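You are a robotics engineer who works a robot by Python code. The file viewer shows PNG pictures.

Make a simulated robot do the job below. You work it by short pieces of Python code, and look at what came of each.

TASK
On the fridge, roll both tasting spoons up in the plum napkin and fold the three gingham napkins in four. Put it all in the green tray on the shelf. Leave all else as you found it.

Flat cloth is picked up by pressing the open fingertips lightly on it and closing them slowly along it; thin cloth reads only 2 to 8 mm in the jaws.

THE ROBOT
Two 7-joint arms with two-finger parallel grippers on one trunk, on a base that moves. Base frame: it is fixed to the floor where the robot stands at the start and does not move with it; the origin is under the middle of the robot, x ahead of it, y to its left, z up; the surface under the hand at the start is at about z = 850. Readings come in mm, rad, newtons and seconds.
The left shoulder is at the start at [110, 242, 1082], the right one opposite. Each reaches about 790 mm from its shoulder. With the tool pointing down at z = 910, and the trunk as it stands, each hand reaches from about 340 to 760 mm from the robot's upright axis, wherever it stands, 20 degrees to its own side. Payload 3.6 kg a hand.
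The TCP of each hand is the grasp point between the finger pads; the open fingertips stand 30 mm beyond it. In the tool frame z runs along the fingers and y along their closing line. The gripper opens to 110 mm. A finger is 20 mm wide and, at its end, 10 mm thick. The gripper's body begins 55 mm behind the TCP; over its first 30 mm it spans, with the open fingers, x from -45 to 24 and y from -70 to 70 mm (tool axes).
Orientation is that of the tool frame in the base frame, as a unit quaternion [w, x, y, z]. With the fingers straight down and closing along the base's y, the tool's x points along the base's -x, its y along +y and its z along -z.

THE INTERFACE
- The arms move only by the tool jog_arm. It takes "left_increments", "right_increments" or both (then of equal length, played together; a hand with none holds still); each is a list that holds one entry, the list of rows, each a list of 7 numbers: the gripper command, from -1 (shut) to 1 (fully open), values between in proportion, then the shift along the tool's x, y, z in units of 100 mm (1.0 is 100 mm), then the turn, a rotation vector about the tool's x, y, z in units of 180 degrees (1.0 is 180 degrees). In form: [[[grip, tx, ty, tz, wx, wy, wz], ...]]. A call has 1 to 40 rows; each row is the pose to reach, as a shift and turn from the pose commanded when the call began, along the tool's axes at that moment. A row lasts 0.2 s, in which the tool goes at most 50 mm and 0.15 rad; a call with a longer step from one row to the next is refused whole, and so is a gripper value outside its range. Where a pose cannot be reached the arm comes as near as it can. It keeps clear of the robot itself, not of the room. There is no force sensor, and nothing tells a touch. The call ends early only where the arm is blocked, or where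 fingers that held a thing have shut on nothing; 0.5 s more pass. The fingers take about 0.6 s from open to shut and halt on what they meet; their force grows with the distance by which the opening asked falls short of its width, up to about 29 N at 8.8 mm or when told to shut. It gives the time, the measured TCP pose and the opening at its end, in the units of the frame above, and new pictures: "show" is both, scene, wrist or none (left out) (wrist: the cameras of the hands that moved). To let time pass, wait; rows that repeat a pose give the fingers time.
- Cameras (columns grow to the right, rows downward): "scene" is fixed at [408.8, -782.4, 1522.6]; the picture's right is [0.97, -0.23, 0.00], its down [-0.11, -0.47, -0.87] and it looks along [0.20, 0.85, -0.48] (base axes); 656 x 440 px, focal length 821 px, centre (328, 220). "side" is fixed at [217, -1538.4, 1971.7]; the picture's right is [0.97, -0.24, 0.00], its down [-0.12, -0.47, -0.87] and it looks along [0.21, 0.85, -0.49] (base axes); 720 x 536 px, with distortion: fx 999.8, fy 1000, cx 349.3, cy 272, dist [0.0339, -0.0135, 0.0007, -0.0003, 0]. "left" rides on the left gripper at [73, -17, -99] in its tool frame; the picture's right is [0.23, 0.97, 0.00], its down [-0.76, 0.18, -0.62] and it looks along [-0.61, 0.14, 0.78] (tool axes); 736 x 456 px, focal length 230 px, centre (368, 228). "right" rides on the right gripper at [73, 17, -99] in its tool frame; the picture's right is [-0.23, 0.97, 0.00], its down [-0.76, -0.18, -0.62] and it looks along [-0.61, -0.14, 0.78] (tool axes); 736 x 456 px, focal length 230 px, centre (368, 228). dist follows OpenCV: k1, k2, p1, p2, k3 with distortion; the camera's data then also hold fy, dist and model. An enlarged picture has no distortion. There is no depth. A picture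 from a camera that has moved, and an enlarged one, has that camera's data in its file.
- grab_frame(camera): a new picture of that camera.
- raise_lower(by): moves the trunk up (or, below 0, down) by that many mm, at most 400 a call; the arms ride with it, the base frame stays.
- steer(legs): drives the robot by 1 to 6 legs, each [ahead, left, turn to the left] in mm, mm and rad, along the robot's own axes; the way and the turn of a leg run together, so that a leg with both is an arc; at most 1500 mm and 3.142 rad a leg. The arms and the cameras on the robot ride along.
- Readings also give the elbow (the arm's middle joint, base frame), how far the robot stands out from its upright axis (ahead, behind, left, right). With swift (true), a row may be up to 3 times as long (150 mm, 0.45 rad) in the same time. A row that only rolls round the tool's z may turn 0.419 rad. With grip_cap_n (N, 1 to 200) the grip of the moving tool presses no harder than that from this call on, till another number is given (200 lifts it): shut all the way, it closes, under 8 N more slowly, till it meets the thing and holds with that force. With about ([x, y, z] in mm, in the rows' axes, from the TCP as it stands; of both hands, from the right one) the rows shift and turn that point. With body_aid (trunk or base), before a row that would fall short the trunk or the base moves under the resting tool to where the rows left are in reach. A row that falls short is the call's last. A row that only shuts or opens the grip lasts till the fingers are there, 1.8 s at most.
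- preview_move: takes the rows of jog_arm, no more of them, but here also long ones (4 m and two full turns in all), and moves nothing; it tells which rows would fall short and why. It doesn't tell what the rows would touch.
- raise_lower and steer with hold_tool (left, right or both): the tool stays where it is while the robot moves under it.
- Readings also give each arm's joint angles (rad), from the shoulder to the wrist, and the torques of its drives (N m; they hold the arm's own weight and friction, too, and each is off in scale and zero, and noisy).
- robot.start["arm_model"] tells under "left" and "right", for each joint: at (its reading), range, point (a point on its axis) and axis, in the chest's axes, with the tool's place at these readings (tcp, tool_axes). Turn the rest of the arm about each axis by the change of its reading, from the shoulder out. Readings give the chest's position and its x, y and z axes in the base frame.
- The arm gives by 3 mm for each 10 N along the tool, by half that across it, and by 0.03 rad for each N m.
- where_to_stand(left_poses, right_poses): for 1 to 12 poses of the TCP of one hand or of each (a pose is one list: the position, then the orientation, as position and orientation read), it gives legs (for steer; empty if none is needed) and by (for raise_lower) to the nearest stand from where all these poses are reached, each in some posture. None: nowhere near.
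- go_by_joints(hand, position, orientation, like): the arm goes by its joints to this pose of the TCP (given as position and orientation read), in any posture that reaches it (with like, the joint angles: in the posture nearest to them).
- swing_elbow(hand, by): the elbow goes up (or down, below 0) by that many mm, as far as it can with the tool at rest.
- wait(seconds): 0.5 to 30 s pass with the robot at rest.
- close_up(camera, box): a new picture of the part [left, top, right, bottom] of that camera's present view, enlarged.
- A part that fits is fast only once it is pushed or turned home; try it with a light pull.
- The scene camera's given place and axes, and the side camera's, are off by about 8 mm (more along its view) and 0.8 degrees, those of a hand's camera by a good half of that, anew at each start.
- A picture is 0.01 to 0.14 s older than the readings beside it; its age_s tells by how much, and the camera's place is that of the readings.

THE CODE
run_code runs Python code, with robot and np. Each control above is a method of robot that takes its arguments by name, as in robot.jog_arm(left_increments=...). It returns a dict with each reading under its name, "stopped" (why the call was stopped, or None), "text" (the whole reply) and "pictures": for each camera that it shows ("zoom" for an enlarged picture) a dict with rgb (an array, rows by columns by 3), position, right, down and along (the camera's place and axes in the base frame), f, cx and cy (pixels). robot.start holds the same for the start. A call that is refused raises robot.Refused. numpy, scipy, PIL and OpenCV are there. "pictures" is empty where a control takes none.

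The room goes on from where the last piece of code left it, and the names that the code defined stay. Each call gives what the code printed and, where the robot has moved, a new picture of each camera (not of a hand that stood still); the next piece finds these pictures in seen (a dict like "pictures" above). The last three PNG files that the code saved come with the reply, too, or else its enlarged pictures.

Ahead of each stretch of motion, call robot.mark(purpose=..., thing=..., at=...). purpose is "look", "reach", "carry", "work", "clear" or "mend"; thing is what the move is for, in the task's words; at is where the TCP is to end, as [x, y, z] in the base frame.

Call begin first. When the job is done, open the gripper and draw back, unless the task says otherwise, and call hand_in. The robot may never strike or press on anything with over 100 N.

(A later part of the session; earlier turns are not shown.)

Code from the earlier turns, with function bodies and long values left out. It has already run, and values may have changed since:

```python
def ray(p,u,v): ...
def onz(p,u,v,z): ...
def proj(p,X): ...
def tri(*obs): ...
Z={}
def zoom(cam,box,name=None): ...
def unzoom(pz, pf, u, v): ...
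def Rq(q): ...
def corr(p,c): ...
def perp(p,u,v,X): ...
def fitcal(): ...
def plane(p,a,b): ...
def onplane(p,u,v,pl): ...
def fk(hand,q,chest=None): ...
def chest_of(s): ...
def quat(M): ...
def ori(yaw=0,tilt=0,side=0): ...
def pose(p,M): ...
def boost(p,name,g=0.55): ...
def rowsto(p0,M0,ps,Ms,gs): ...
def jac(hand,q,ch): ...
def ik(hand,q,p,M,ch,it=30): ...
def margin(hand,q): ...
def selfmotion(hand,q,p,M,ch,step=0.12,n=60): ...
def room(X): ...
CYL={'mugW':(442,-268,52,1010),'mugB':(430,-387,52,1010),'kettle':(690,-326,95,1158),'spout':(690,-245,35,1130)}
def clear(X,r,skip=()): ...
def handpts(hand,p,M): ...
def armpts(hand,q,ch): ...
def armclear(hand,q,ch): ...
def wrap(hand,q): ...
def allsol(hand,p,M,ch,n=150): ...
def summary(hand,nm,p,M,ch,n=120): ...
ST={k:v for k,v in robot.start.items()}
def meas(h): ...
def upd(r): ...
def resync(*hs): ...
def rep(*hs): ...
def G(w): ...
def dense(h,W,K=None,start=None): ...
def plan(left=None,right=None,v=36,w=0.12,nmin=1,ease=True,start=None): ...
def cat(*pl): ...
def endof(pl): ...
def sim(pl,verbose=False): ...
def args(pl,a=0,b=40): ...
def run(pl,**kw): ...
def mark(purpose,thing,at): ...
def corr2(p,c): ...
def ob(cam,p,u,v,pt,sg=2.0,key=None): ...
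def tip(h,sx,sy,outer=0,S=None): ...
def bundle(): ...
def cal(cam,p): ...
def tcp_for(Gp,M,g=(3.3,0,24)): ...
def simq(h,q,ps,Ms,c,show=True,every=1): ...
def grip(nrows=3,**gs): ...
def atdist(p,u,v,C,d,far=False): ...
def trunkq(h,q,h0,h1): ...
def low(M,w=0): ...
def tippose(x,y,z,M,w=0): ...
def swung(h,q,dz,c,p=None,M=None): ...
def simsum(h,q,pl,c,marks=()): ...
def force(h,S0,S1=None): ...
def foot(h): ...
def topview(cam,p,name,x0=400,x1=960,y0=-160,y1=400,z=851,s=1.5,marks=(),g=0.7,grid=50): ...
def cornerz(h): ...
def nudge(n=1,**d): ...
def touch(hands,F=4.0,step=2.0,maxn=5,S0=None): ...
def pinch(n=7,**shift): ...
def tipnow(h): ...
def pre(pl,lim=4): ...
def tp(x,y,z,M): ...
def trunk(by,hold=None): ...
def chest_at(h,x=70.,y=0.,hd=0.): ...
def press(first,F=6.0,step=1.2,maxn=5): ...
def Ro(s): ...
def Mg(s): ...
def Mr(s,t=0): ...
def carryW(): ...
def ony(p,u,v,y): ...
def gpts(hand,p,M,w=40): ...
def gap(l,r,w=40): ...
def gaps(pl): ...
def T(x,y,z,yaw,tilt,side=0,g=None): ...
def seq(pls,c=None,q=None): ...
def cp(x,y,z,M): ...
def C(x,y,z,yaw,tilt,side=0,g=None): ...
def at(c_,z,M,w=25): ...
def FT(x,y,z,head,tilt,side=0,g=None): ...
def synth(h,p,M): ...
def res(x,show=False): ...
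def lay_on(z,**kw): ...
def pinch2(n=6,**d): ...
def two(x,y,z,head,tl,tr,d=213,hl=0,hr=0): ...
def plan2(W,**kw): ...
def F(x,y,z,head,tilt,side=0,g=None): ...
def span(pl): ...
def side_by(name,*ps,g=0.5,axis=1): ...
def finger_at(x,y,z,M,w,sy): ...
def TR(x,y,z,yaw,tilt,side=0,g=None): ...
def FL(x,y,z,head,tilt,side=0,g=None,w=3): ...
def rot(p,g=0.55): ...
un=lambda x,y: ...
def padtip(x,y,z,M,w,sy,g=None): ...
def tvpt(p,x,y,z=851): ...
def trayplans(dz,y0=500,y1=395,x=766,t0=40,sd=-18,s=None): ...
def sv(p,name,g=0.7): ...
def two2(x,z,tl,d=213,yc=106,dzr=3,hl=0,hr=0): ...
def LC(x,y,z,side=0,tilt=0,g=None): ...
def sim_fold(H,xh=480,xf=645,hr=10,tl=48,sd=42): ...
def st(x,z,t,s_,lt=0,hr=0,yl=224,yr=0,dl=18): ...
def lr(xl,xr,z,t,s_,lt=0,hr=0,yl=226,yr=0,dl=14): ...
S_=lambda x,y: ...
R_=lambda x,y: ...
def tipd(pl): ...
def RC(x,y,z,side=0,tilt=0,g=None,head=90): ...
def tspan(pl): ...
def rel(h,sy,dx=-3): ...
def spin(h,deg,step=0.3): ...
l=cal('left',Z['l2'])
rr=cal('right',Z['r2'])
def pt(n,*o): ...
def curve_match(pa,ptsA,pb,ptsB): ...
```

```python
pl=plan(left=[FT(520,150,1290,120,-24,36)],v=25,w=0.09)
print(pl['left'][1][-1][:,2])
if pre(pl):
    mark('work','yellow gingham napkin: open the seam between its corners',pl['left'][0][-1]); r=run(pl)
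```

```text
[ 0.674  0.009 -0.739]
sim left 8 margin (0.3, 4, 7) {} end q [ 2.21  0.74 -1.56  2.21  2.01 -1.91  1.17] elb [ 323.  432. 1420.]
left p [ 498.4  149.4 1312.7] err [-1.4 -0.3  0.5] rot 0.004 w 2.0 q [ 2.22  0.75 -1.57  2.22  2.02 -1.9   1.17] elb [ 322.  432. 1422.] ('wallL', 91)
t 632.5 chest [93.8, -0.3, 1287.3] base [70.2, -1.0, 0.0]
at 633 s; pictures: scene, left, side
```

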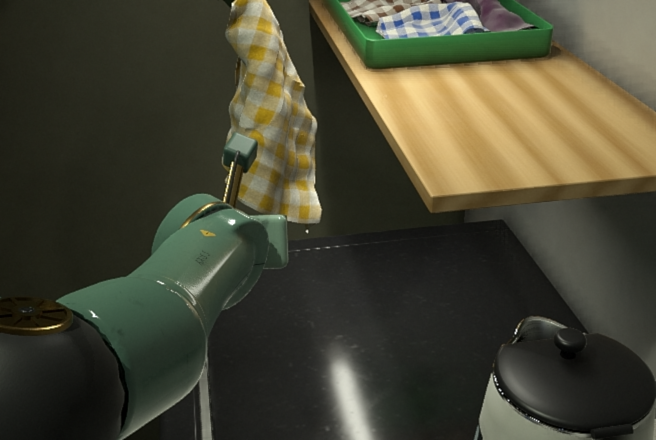

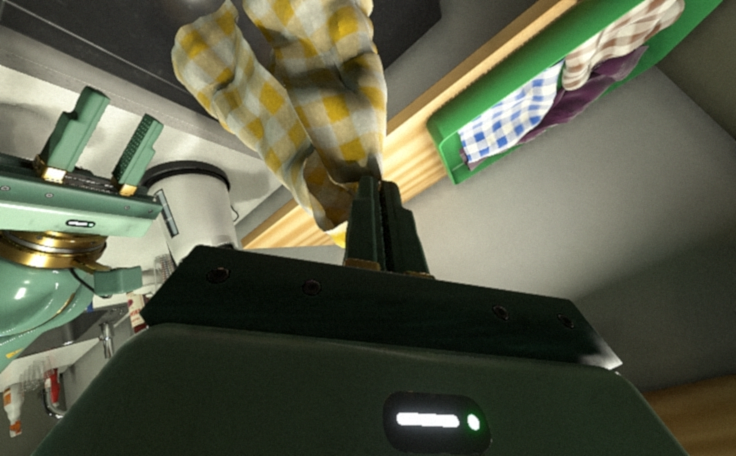

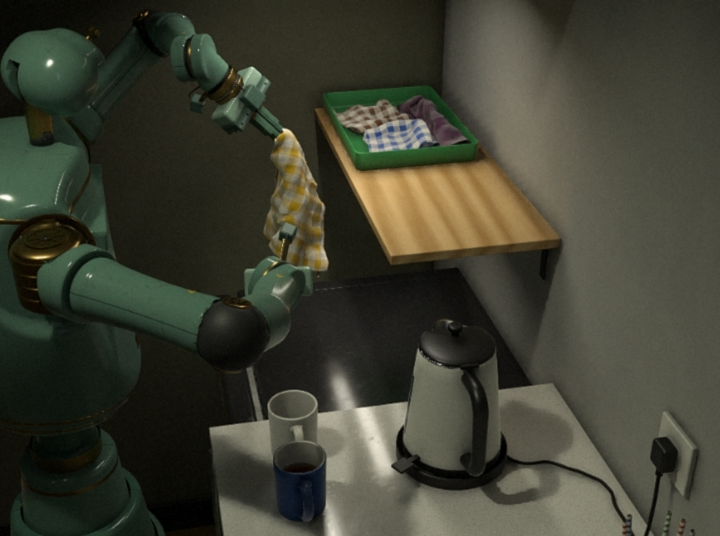

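```python
side_by('a.png',zoom('scene',(140,0,400,300),'s'),zoom('side',(200,110,380,320),'d'),g=0.6)
side_by('b.png',zoom('left',(130,30,530,300),'l'),zoom('right',(180,0,540,230),'r'),g=0.6)
```

```text
at 634 s; pictures: a.png, b.png
```

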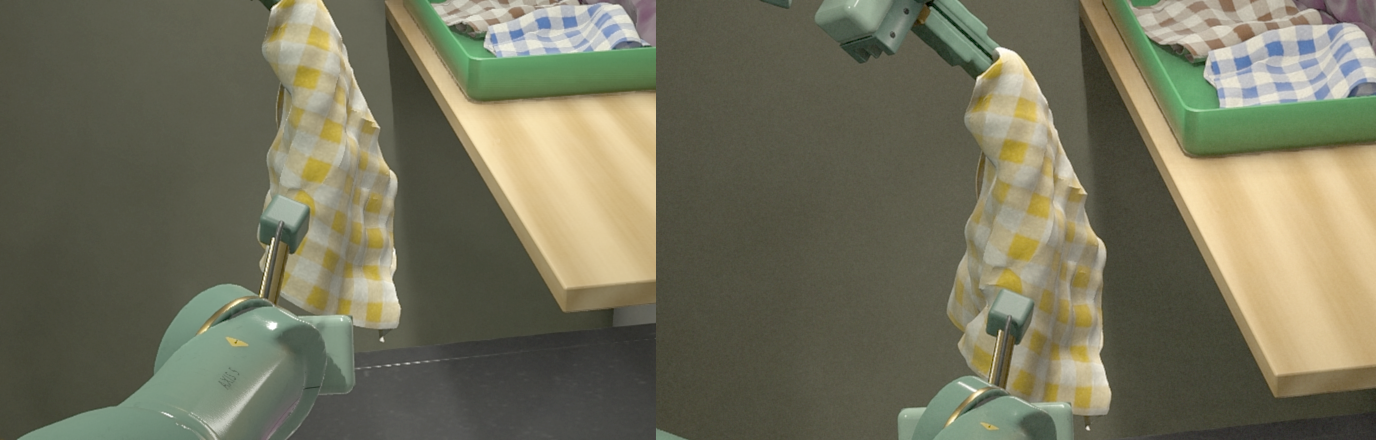

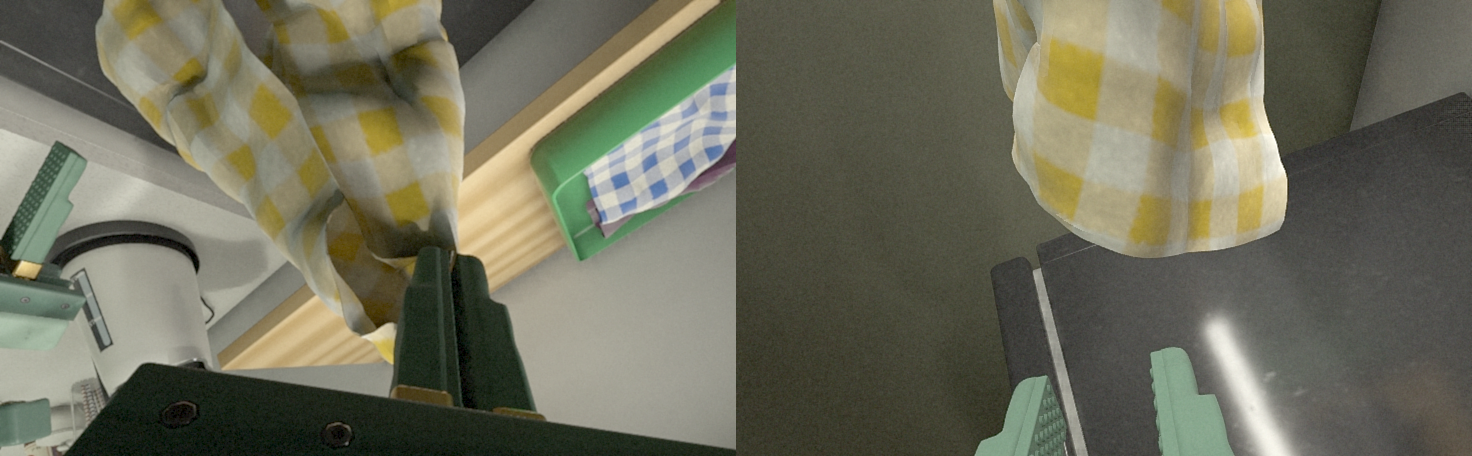

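```python
l=cal('left',zoom('left',(150,0,330,130),'l2')); rr=cal('right',Z['r'])
sv(Z['l2'],'a.png',0.5)
dz,dy=170,30
g=G(38)
p0=plan(left=[FT(520,150+dy/2,1290+dz/2,120,-24,36),FT(520,150+dy,1290+dz,120,-24,36)],right=[FT(468,-20,1090+dz/2,81,80,0,g),FT(470,-5+dy,1070+dz,82,100,0,g)],v=30)
pl=plan(right=[FT(480,42+dy,1062+dz,82,106,0,g),FT(486,84+dy,1075+dz,82,108,0,g),FT(488,97+dy,1110+dz,82,108,0,g)],v=30,start=endof(p0))
q=seq([p0,pl]); print(pre(p0)); X,r_=armpts('right',q['right'],chest_of(ST)); print({k:round(v) for k,v in clear(X,r_).items() if v<120})
```

```text
part 0 gap 186.7
   left 8 bad 0 margin (np.float64(0.33), 4, 0) {} end q [ 2.49  0.68 -1.49  1.75  2.41 -2.13  0.9 ] elb [ 283.  416. 1484.]
   right 8 bad 0 margin (np.float64(0.33), 4, 2) {} end q [ 0.95  0.77 -1.05  2.13 -0.76  0.29 -1.32] elb [ 309. -441. 1142.]
part 1 gap 
   right 6 bad 0 margin (np.float64(0.42), 4, 0) {'mugB': (39, 2)} end q [ 1.04  0.4  -1.12  1.94 -0.75  0.13 -1.32] elb [ 365. -341. 1128.]
sim left 8 margin (0.33, 4, 0) {} end q [ 2.49  0.68 -1.49  1.75  2.41 -2.13  0.9 ] elb [ 283.  416. 1484.]
sim right 8 margin (0.33, 4, 2) {} end q [ 0.95  0.77 -1.05  2.13 -0.76  0.29 -1.32] elb [ 309. -441. 1142.]
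True
{'shelf': 99, 'mugW': 71, 'mugB': 63}
at 634 s; pictures: scene, side, a.png
```

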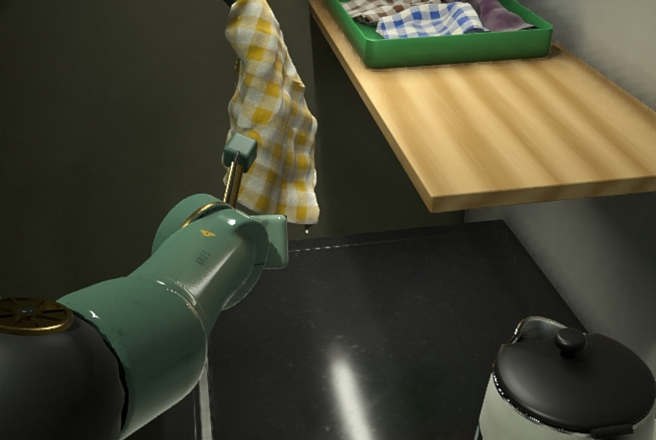

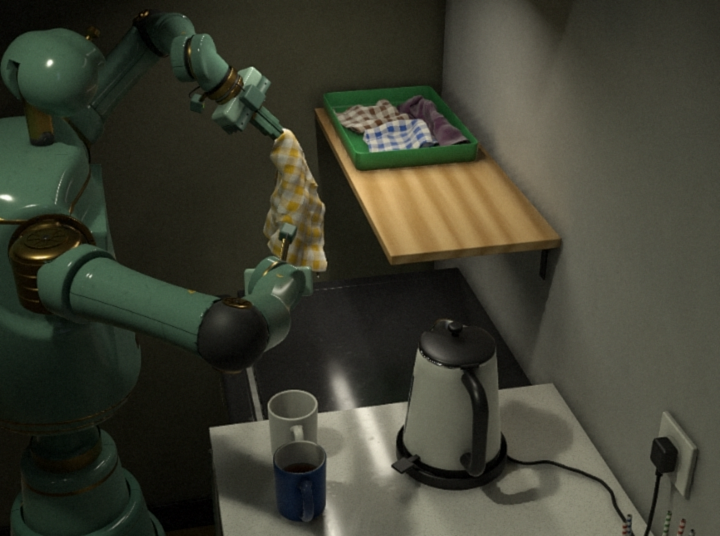

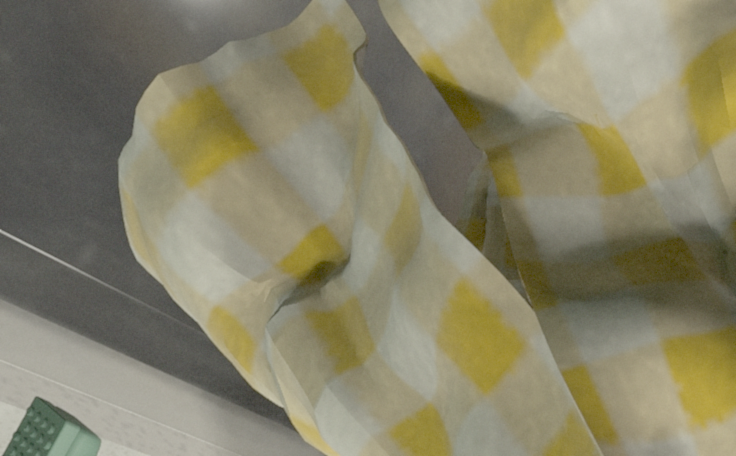

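```python
mark('reach','yellow gingham napkin: hem beside the second corner',p0['right'][0][-1]); r=run(p0)
```

```text
left p [ 498.6  179.3 1482.5] err [-1.2 -0.4  0.3] rot 0.002 w 2.0 q [ 2.51  0.68 -1.5   1.75  2.42 -2.11  0.89] elb [ 280.  416. 1486.] ('wallL', 108)
right p [ 465.6   -4.  1234.8] err [-0.3  0.3  0. ] rot 0.007 w 38.9 q [ 0.94  0.77 -1.04  2.14 -0.78  0.29 -1.29] elb [ 308. -440. 1142.] ('mugB', 97)
t 636.2 chest [93.6, -0.1, 1287.3] base [70.2, -1.0, 0.0]
at 636 s; pictures: scene, right, left, side
```

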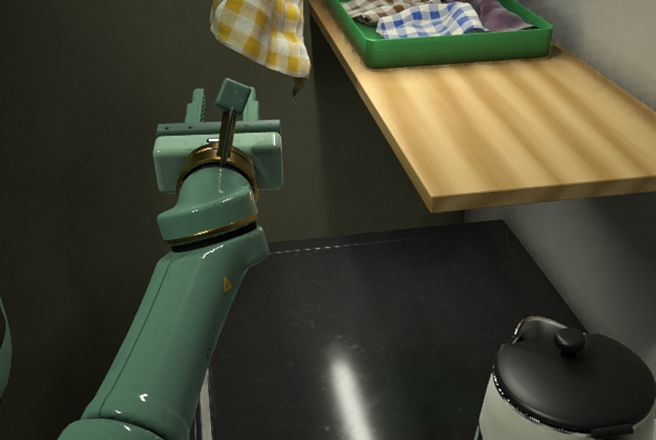

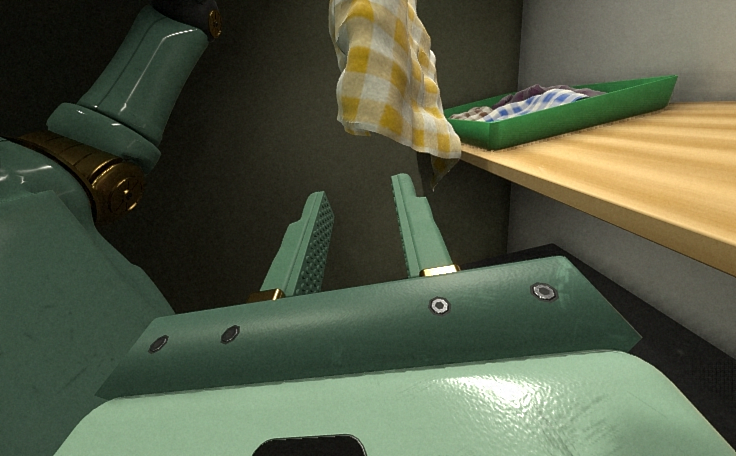

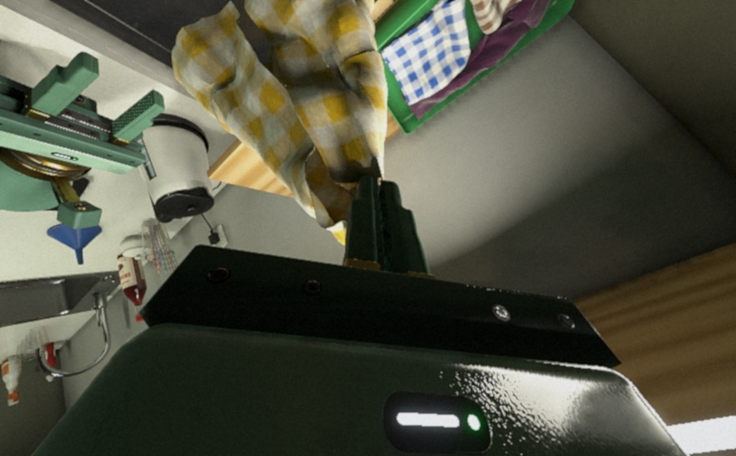

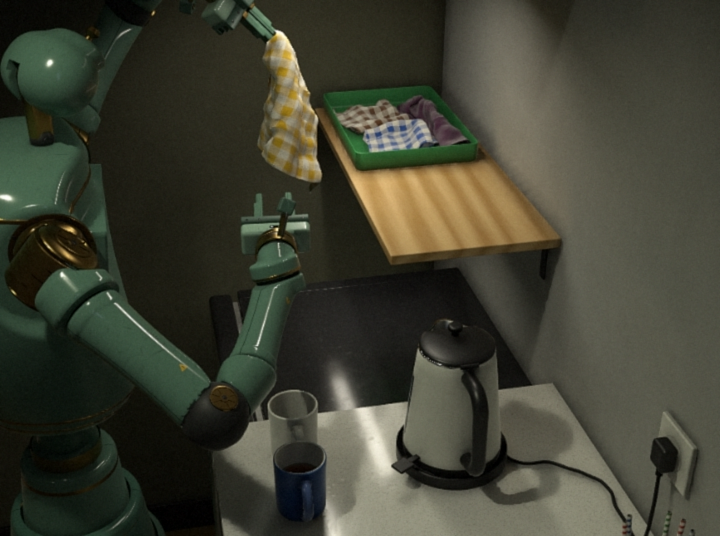

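```python
side_by('a.png',zoom('scene',(170,0,370,150),'s'),zoom('side',(230,90,370,220),'d'),g=0.6)
side_by('b.png',zoom('left',(130,0,370,170),'l'),zoom('right',(240,30,520,230),'r'),g=0.55)
```

```text
at 636 s; pictures: a.png, b.png
```

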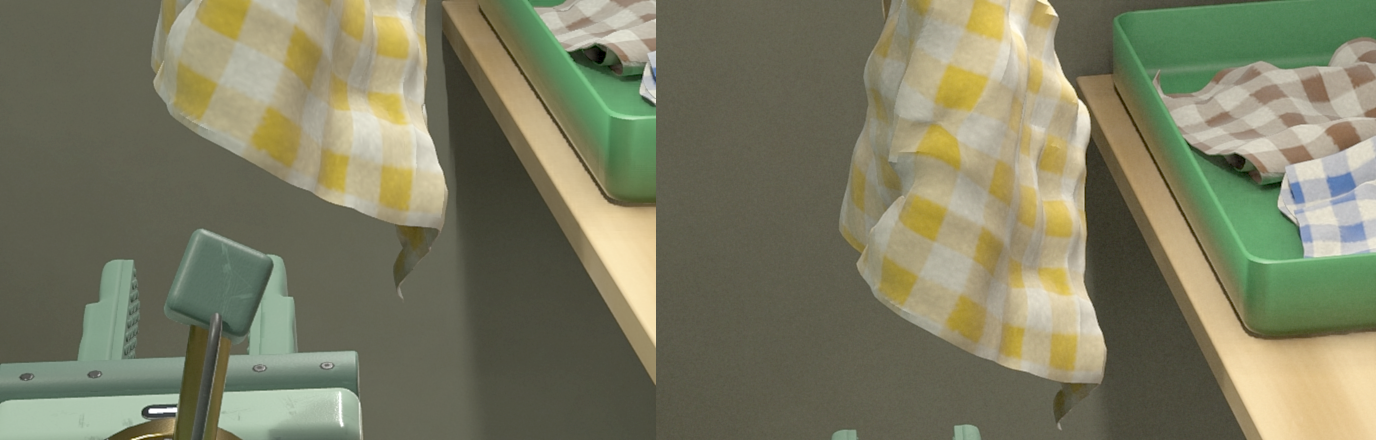

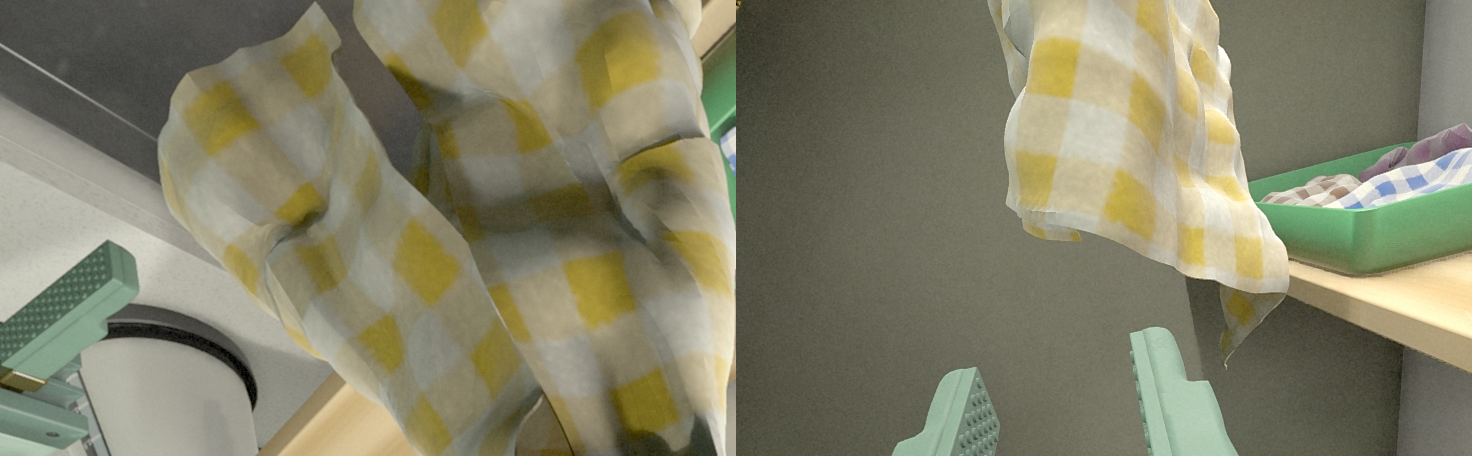

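```python
s=cal('scene',Z['s']); d=cal('side',Z['d']); l=cal('left',Z['l']); rr=cal('right',Z['r'])
pt('kink',(l,187,73),(rr,270,203),(s,154,80),(d,201,265)); pt('kink lr',(l,187,73),(rr,270,203))
pt('next',(l,160,140),(rr,286,208),(s,168,110),(d,218,291))
A=[(317,2),(287,35),(242,48),(187,73),(160,140),(165,200)]
curve_match(l,A,rr,[(310,190),(270,203),(286,208),(320,222),(360,235),(400,255),(440,268),(500,285)])
for (u,v) in A: print((u,v),[(onz(l,u,v,z).round(),proj(rr,onz(l,u,v,z)).round()) for z in (1260,1275)])
sv(zoom('right',(325,95,405,145),'r2'),'a.png',0.55)
```

```text
kink [ 470.7  118.5 1279.9] [3.3, 4.8, 1.6, 2.4]
kink lr [ 469.5  121.6 1283.8] [2.7, 2.7]
next [ 474.2   94.7 1276.6] [2.9, 4.4, 2.8, 1.9]
(317, 2) [(array([ 486.,  160., 1284.]), np.float64(1.1)), (array([ 496.,  154., 1264.]), np.float64(0.1))]
(287, 35) [(array([ 485.,  147., 1284.]), np.float64(0.6)), (array([ 494.,  142., 1266.]), np.float64(0.0))]
(242, 48) [(array([ 479.,  136., 1283.]), np.float64(0.1)), (array([ 484.,  132., 1271.]), np.float64(0.0))]
(187, 73) [(array([ 473.,  121., 1283.]), np.float64(0.0)), (array([ 474.,  119., 1279.]), np.float64(0.1))]
(160, 140) [(array([ 474.,   99., 1284.]), np.float64(0.1)), (array([ 477.,   96., 1278.]), np.float64(0.0))]
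(165, 200) [(array([ 482.,   83., 1284.]), np.float64(0.2)), (array([ 487.,   75., 1272.]), np.float64(0.0))]
(317, 2) [(array([ 498.,  153., 1260.]), array([349., 237.])), (array([ 491.,  157., 1275.]), array([327., 206.]))]
(287, 35) [(array([ 496.,  140., 1260.]), array([349., 241.])), (array([ 490.,  144., 1275.]), array([326., 208.]))]
(242, 48) [(array([ 489.,  128., 1260.]), array([335., 248.])), (array([ 483.,  133., 1275.]), array([312., 213.]))]
(187, 73) [(array([ 481.,  111., 1260.]), array([321., 257.])), (array([ 476.,  118., 1275.]), array([297., 219.]))]
(160, 140) [(array([ 483.,   87., 1260.]), array([332., 263.])), (array([ 478.,   95., 1275.]), array([304., 221.]))]
(165, 200) [(array([ 492.,   68., 1260.]), array([362., 264.])), (array([ 485.,   77., 1275.]), array([331., 218.]))]
at 636 s; pictures: a.png
```

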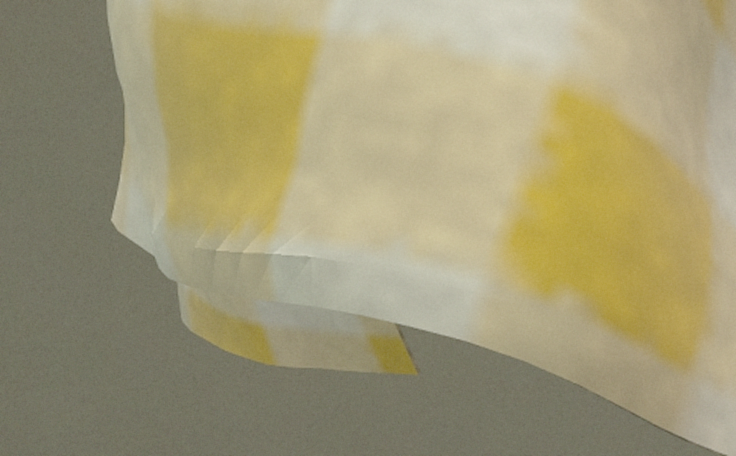

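```python
g=G(32)
pl=plan(right=[FT(474,70,1243,86,110,0,g),FT(478,116,1258,87,115,0,g),FT(479,130,1292,87,115,0,g)],v=24)
q=seq([pl]); X,r_=armpts('right',q['right'],chest_of(ST)); print({k:round(v) for k,v in clear(X,r_).items() if v<120},CYL)
if pre(pl,lim=22):
    mark('reach','yellow gingham napkin: hem beside the second corner',pl['right'][0][-1]); r=run(pl)
    side_by('a.png',zoom('scene',(170,0,370,150),'s'),zoom('side',(230,90,370,220),'d'),g=0.6)
    side_by('b.png',zoom('left',(130,0,370,170),'l'),zoom('right',(240,70,520,270),'r'),g=0.55)
```

```text
part 0 gap 
   right 8 bad 0 margin (np.float64(0.42), 4, 0) {'mugW': (32, 5), 'mugB': (35, 3)} end q [ 0.88  0.28 -0.95  1.86 -0.78  0.35 -1.5 ] elb [ 346. -306. 1086.]
{'shelf': 99, 'mugW': 34, 'mugB': 42} {'mugW': (442, -268, 52, 1010), 'mugB': (430, -387, 52, 1010), 'kettle': (690, -326, 95, 1158), 'spout': (690, -245, 35, 1130)}
sim right 8 margin (0.42, 4, 0) {'mugW': (32, 5), 'mugB': (35, 3)} end q [ 0.88  0.28 -0.95  1.86 -0.78  0.35 -1.5 ] elb [ 346. -306. 1086.]
right p [ 477.8  103.1 1279.1] err [ 0.2  0.3 -0.2] rot 0.002 w 32.0 q [ 0.88  0.28 -0.95  1.87 -0.79  0.35 -1.48] elb [ 346. -306. 1087.] ('mugW', 34)
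t 638.3 chest [93.6, -0.1, 1287.3] base [70.2, -1.0, 0.0]
at 639 s; pictures: scene, right, side, a.png, b.png
```

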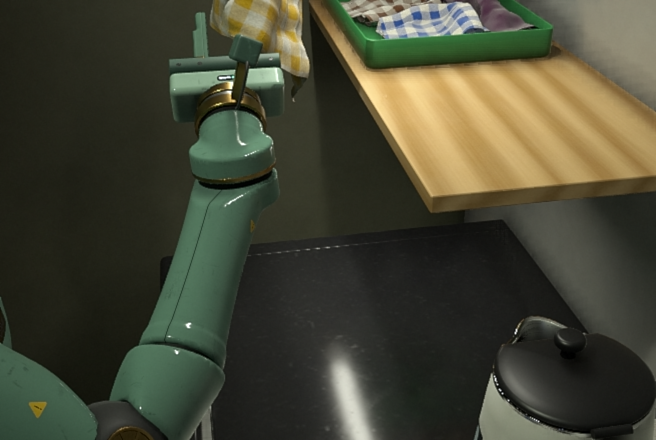

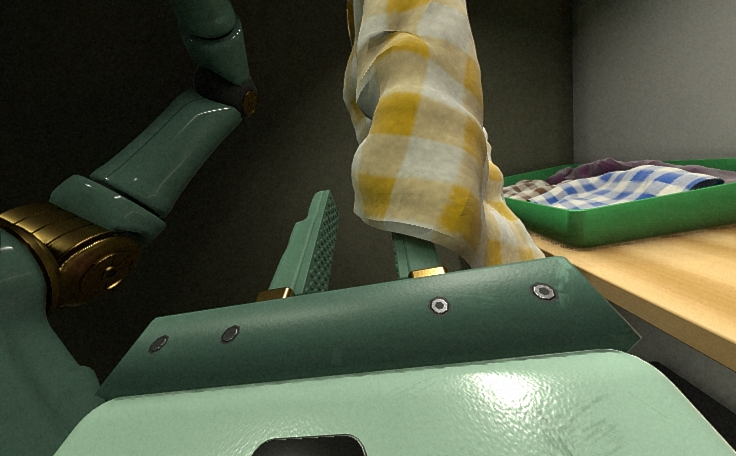

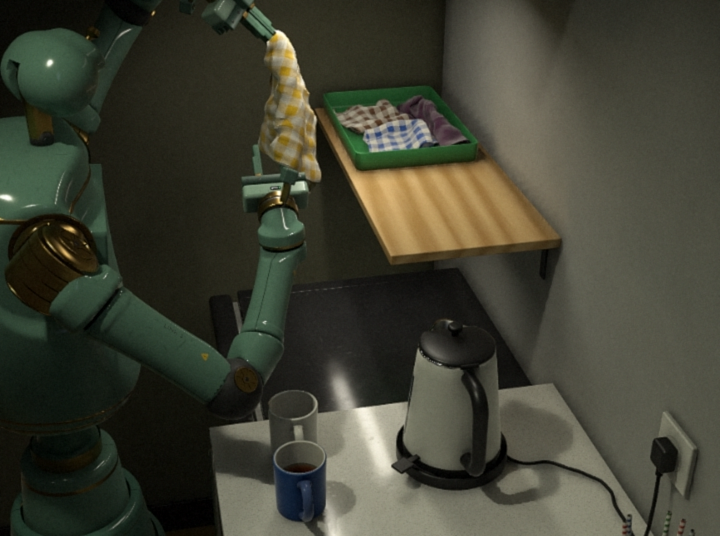

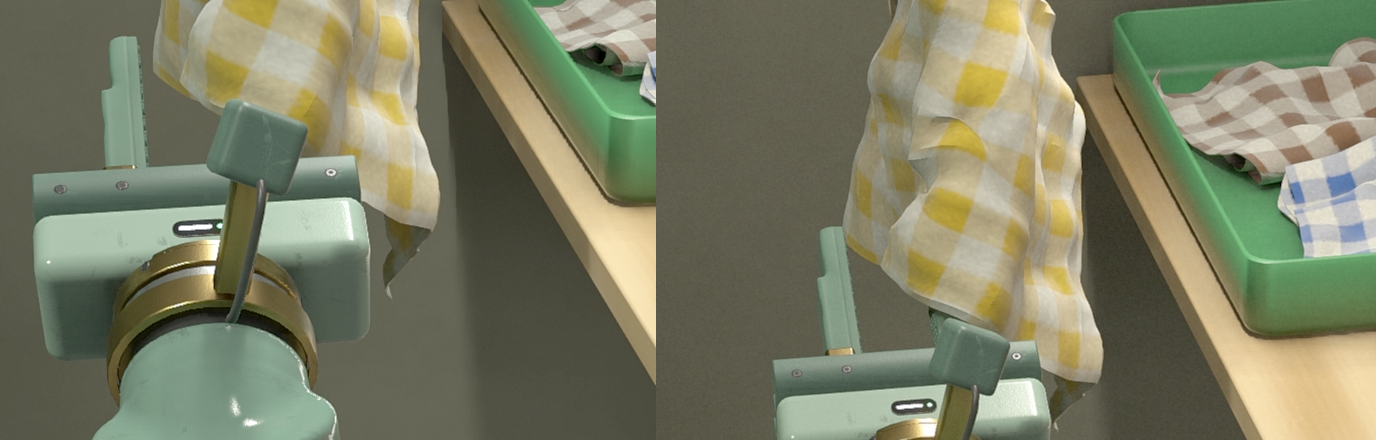

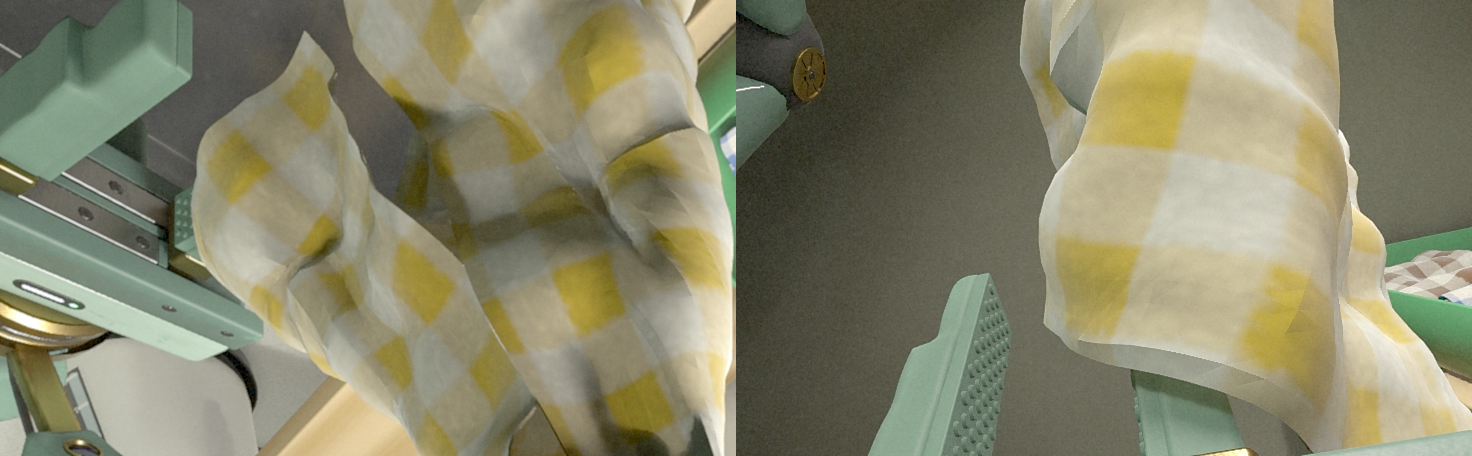

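```python
W=[FT(483,130,1294,87,115,0,G(14)),FT(485,130,1295,87,115,0,-1),FT(485,130,1295,87,115,0,-1)]
pl={'right':tuple(np.array([w[i] for w in W]) for i in range(3))}
r=run(pl)
side_by('a.png',zoom('scene',(170,0,370,150),'s'),zoom('side',(230,90,370,220),'d'),g=0.6)
side_by('b.png',zoom('left',(130,0,370,170),'l'),zoom('right',(240,70,520,270),'r'),g=0.55)
```

```text
right p [ 483.7  103.3 1281.9] err [ 0.1  0.5 -0.4] rot 0.003 w 1.7 q [ 0.89  0.28 -0.94  1.85 -0.79  0.37 -1.48] elb [ 349. -304. 1089.] ('mugW', 34)
t 639.9 chest [93.6, -0.0, 1287.3] base [70.3, -1.0, 0.0]
at 641 s; pictures: scene, right, side, a.png, b.png
```

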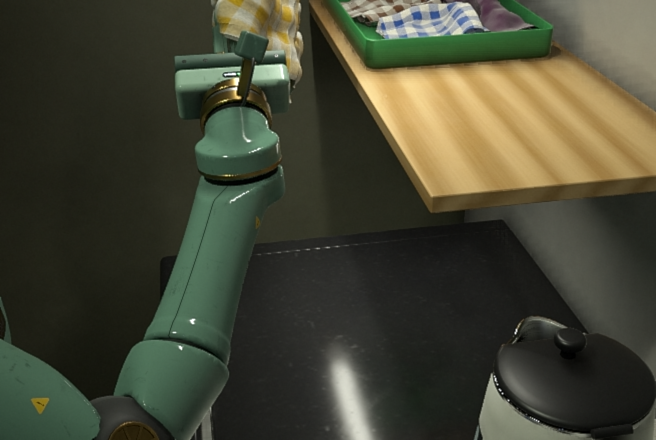

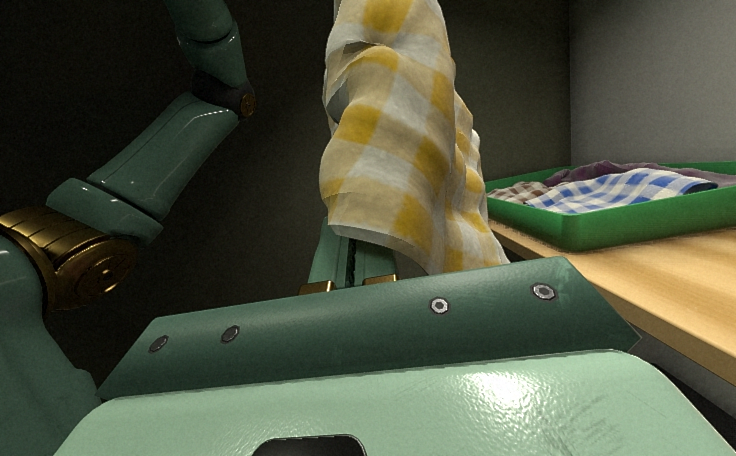

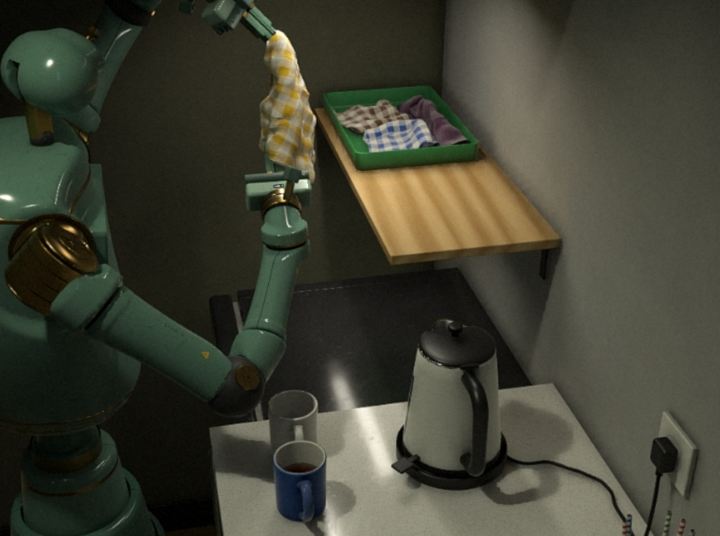

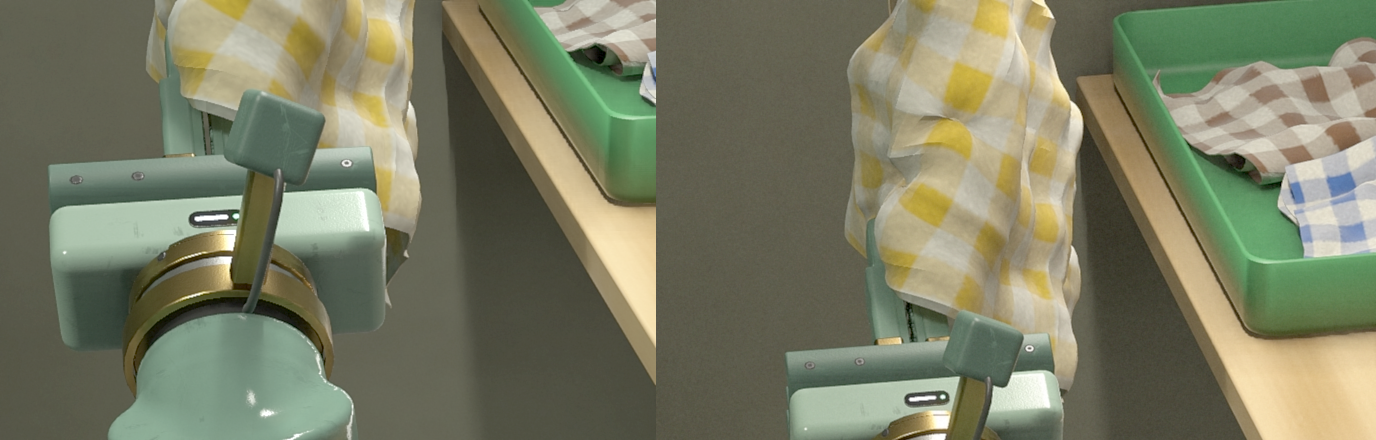

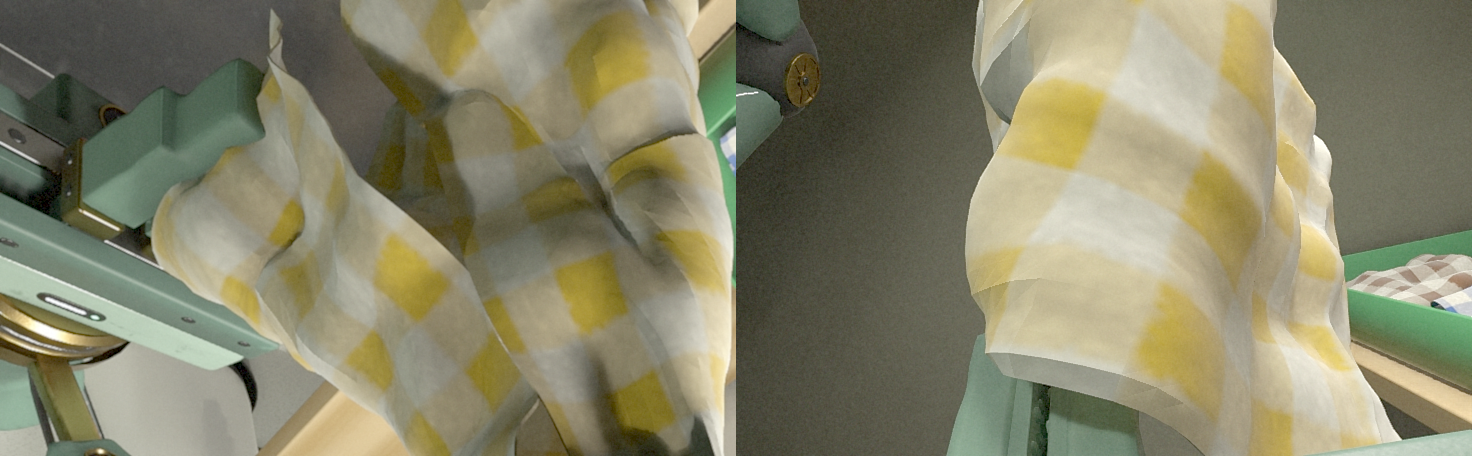

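```python
pl=plan(left=[FT(515,200,1425,115,-20,30),FT(500,215,1335,108,-12,18),FT(480,220,1222,100,-2,2),FT(462,220,1132,92,8,-12)],
        right=[FT(483,85,1300,87,95),FT(478,30,1262,88,70),FT(470,2,1190,89,48,-4),FT(462,-3,1118,90,30,-10)],v=34,w=0.125)
print(tspan(pl),gaps(pl))
if pre(pl,lim=20):
    mark('work','yellow gingham napkin: spread it by two corners',pl['left'][0][-1]); r=run(pl)
```

```text
[173, 170, 172, 177, 185, 194, 200, 207, 214, 220, 222, 223, 224, 223] 130.1
sim left 14 margin (0.19, 5, 12) {} end q [ 1.9   0.76 -1.72  1.87  2.67 -2.2   0.36] elb [ 352.  435. 1346.]
sim right 14 margin (0.48, 4, 5) {} end q [ 2.04  0.48 -2.01  1.84 -1.11  1.   -0.87] elb [ 384. -363. 1387.]
left p [ 467.4  215.5 1161.3] err [-1.  -0.6  0.2] rot 0.003 w 2.0 q [ 1.9   0.76 -1.71  1.88  2.68 -2.2   0.37] elb [ 352.  435. 1346.] ('wallL', 87)
right p [ 466.5  -17.6 1143. ] err [-0.7  0.2 -0.6] rot 0.004 w 1.7 q [ 2.06  0.48 -2.03  1.85 -1.08  0.99 -0.88] elb [ 383. -362. 1391.] ('shelf', 86)
t 644.0 chest [93.7, -0.1, 1287.5] base [70.2, -1.0, 0.0]
at 644 s; pictures: scene, right, left, side
```

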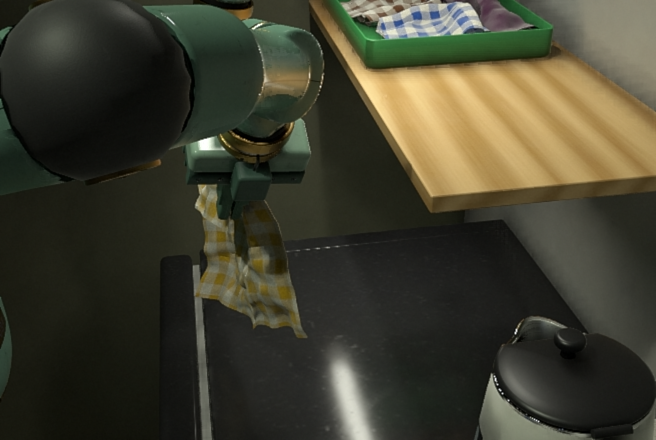

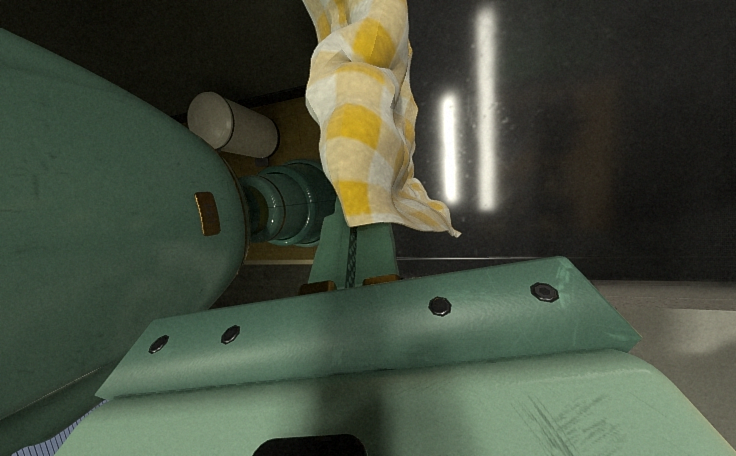

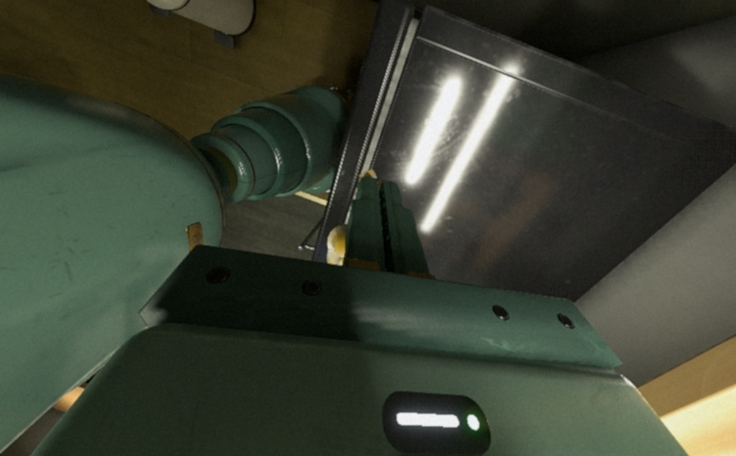

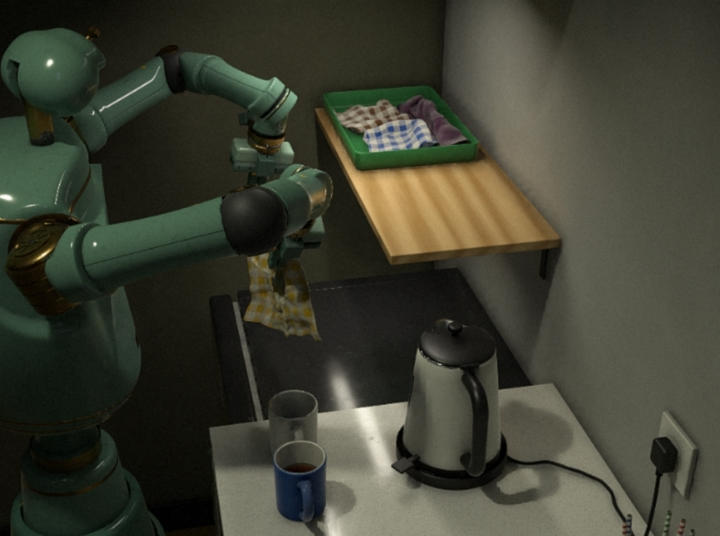

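```python
side_by('a.png',zoom('scene',(100,80,400,440),'s'),zoom('side',(180,170,380,410),'d'),g=0.6)
side_by('b.png',zoom('left',(200,40,540,270),'l'),zoom('right',(180,0,560,260),'r'),g=0.6)
```

```text
at 646 s; pictures: a.png, b.png
```

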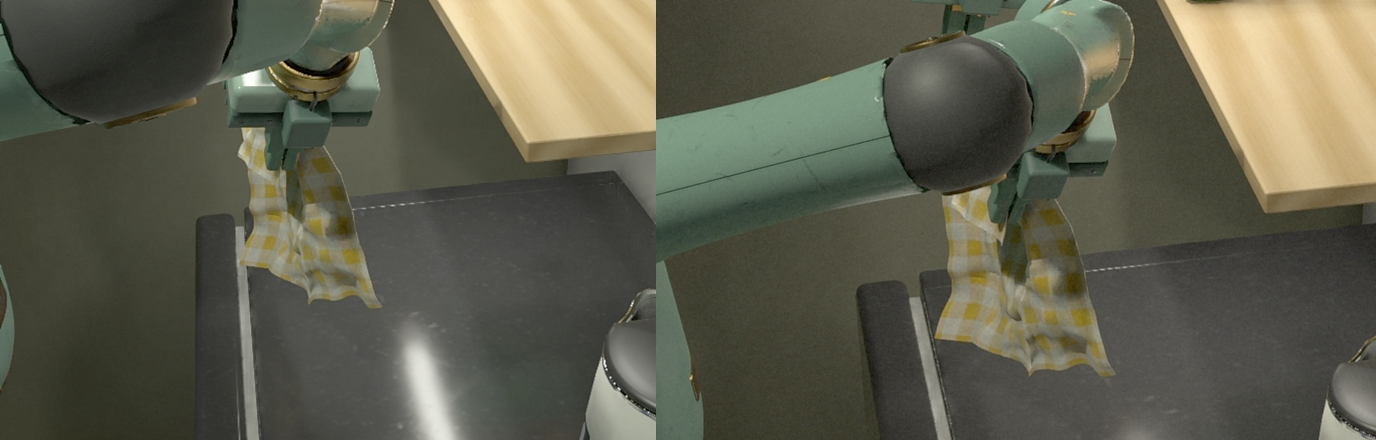

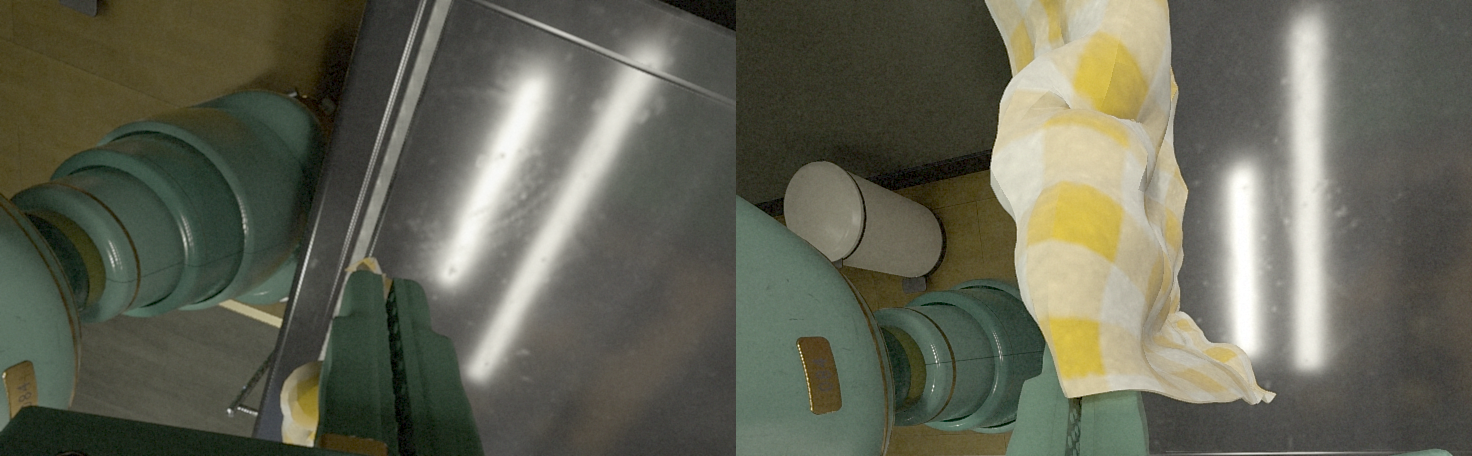

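```python
s=cal('scene',Z['s']); d=cal('side',Z['d']); l=cal('left',Z['l']); rr=cal('right',Z['r'])
pt('F',(s,241,264),(d,278,338)); pt('F3',(s,241,264),(d,278,338),(l,346,270))
pt('Q',(s,381,308),(d,458,376),(rr,538,395)); pt('mid',(s,310,304),(d,375,376))
```

```text
F [426.5 176.6 898. ] [0.3, 0.3]
F3 [424.4 154.3 912.5] [1.7, 0.9, 1.1]
Q [541.4 -47.6 979.7] [0.2, 0.8, 1.0]
mid [483.4   4.7 956.5] [0.3, 0.3]
at 646 s; pictures: none, as the robot has not moved
```

```python
pl=plan(left=[FT(478,222,1122,92,8,-12)],right=[FT(452,10,1048,48,22,-22)],v=30,w=0.11)
print(pl['right'][1][-1][:,2],tspan(pl),gaps(pl))
if pre(pl,lim=20):
    mark('work','yellow gingham napkin: level its bottom edge',pl['left'][0][-1]); r=run(pl)
```

```text
[-0.046  0.509 -0.86 ] [223, 222, 222, 222, 223, 224, 225, 226] 131.9
sim left 8 margin (0.19, 5, 0) {} end q [ 1.86  0.74 -1.71  1.81  2.64 -2.2   0.32] elb [ 358.  430. 1337.]
sim right 8 margin (0.29, 3, 7) {} end q [ 2.1   0.35 -2.28  1.98 -1.12  0.51  0.08] elb [ 391. -329. 1402.]
left p [ 483.6  217.9 1151.6] err [-0.8 -0.2  0.5] rot 0.003 w 2.0 q [ 1.87  0.74 -1.71  1.81  2.64 -2.2   0.33] elb [ 358.  431. 1338.] ('shelf', 81)
right p [ 453.1   -5.  1073.3] err [-0.3  0.3 -0.5] rot 0.004 w 1.7 q [ 2.11  0.35 -2.29  1.98 -1.09  0.49  0.06] elb [ 390. -327. 1405.] ('shelf', 97)
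t 647.6 chest [93.8, 0.2, 1286.9] base [70.3, -1.0, 0.0]
at 648 s; pictures: scene, right, left, side
```

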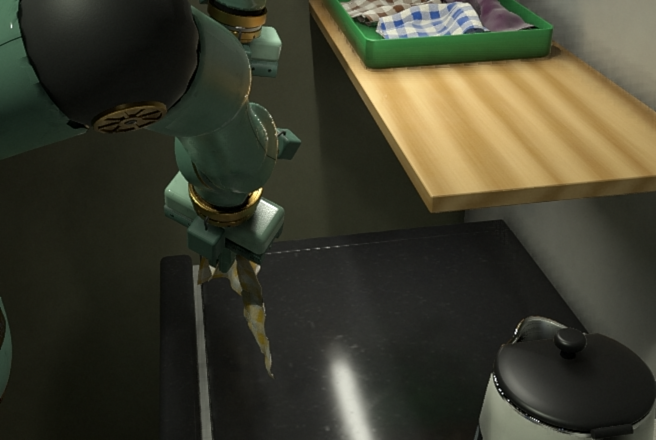

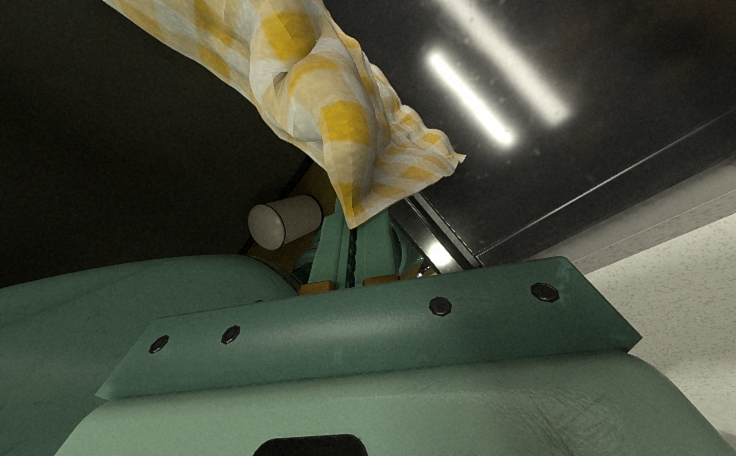

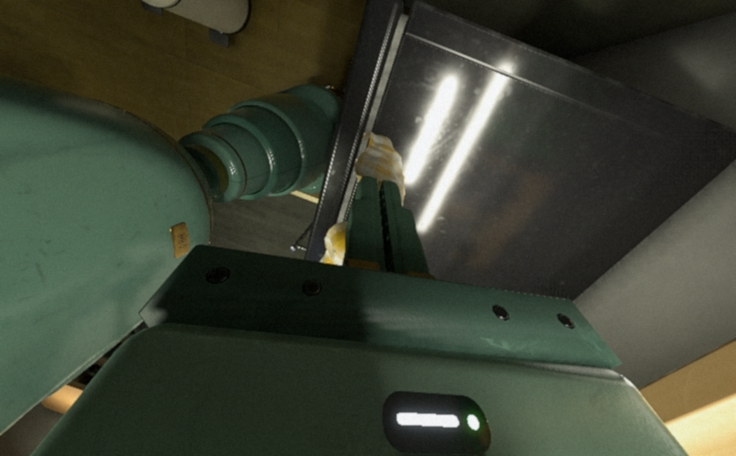

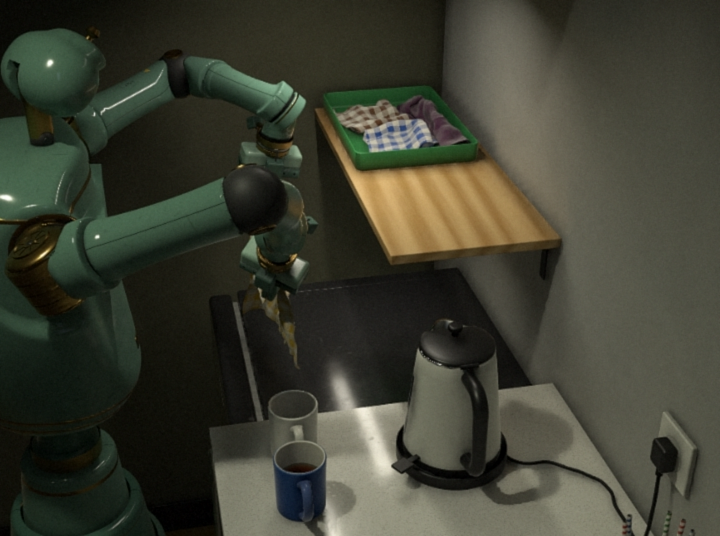

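```python
side_by('a.png',zoom('scene',(120,180,400,440),'s'),zoom('side',(200,230,380,410),'d'),g=0.6)
side_by('b.png',zoom('left',(200,40,540,270),'l'),zoom('right',(130,0,560,280),'r'),g=0.6)
```

```text
at 648 s; pictures: a.png, b.png
```

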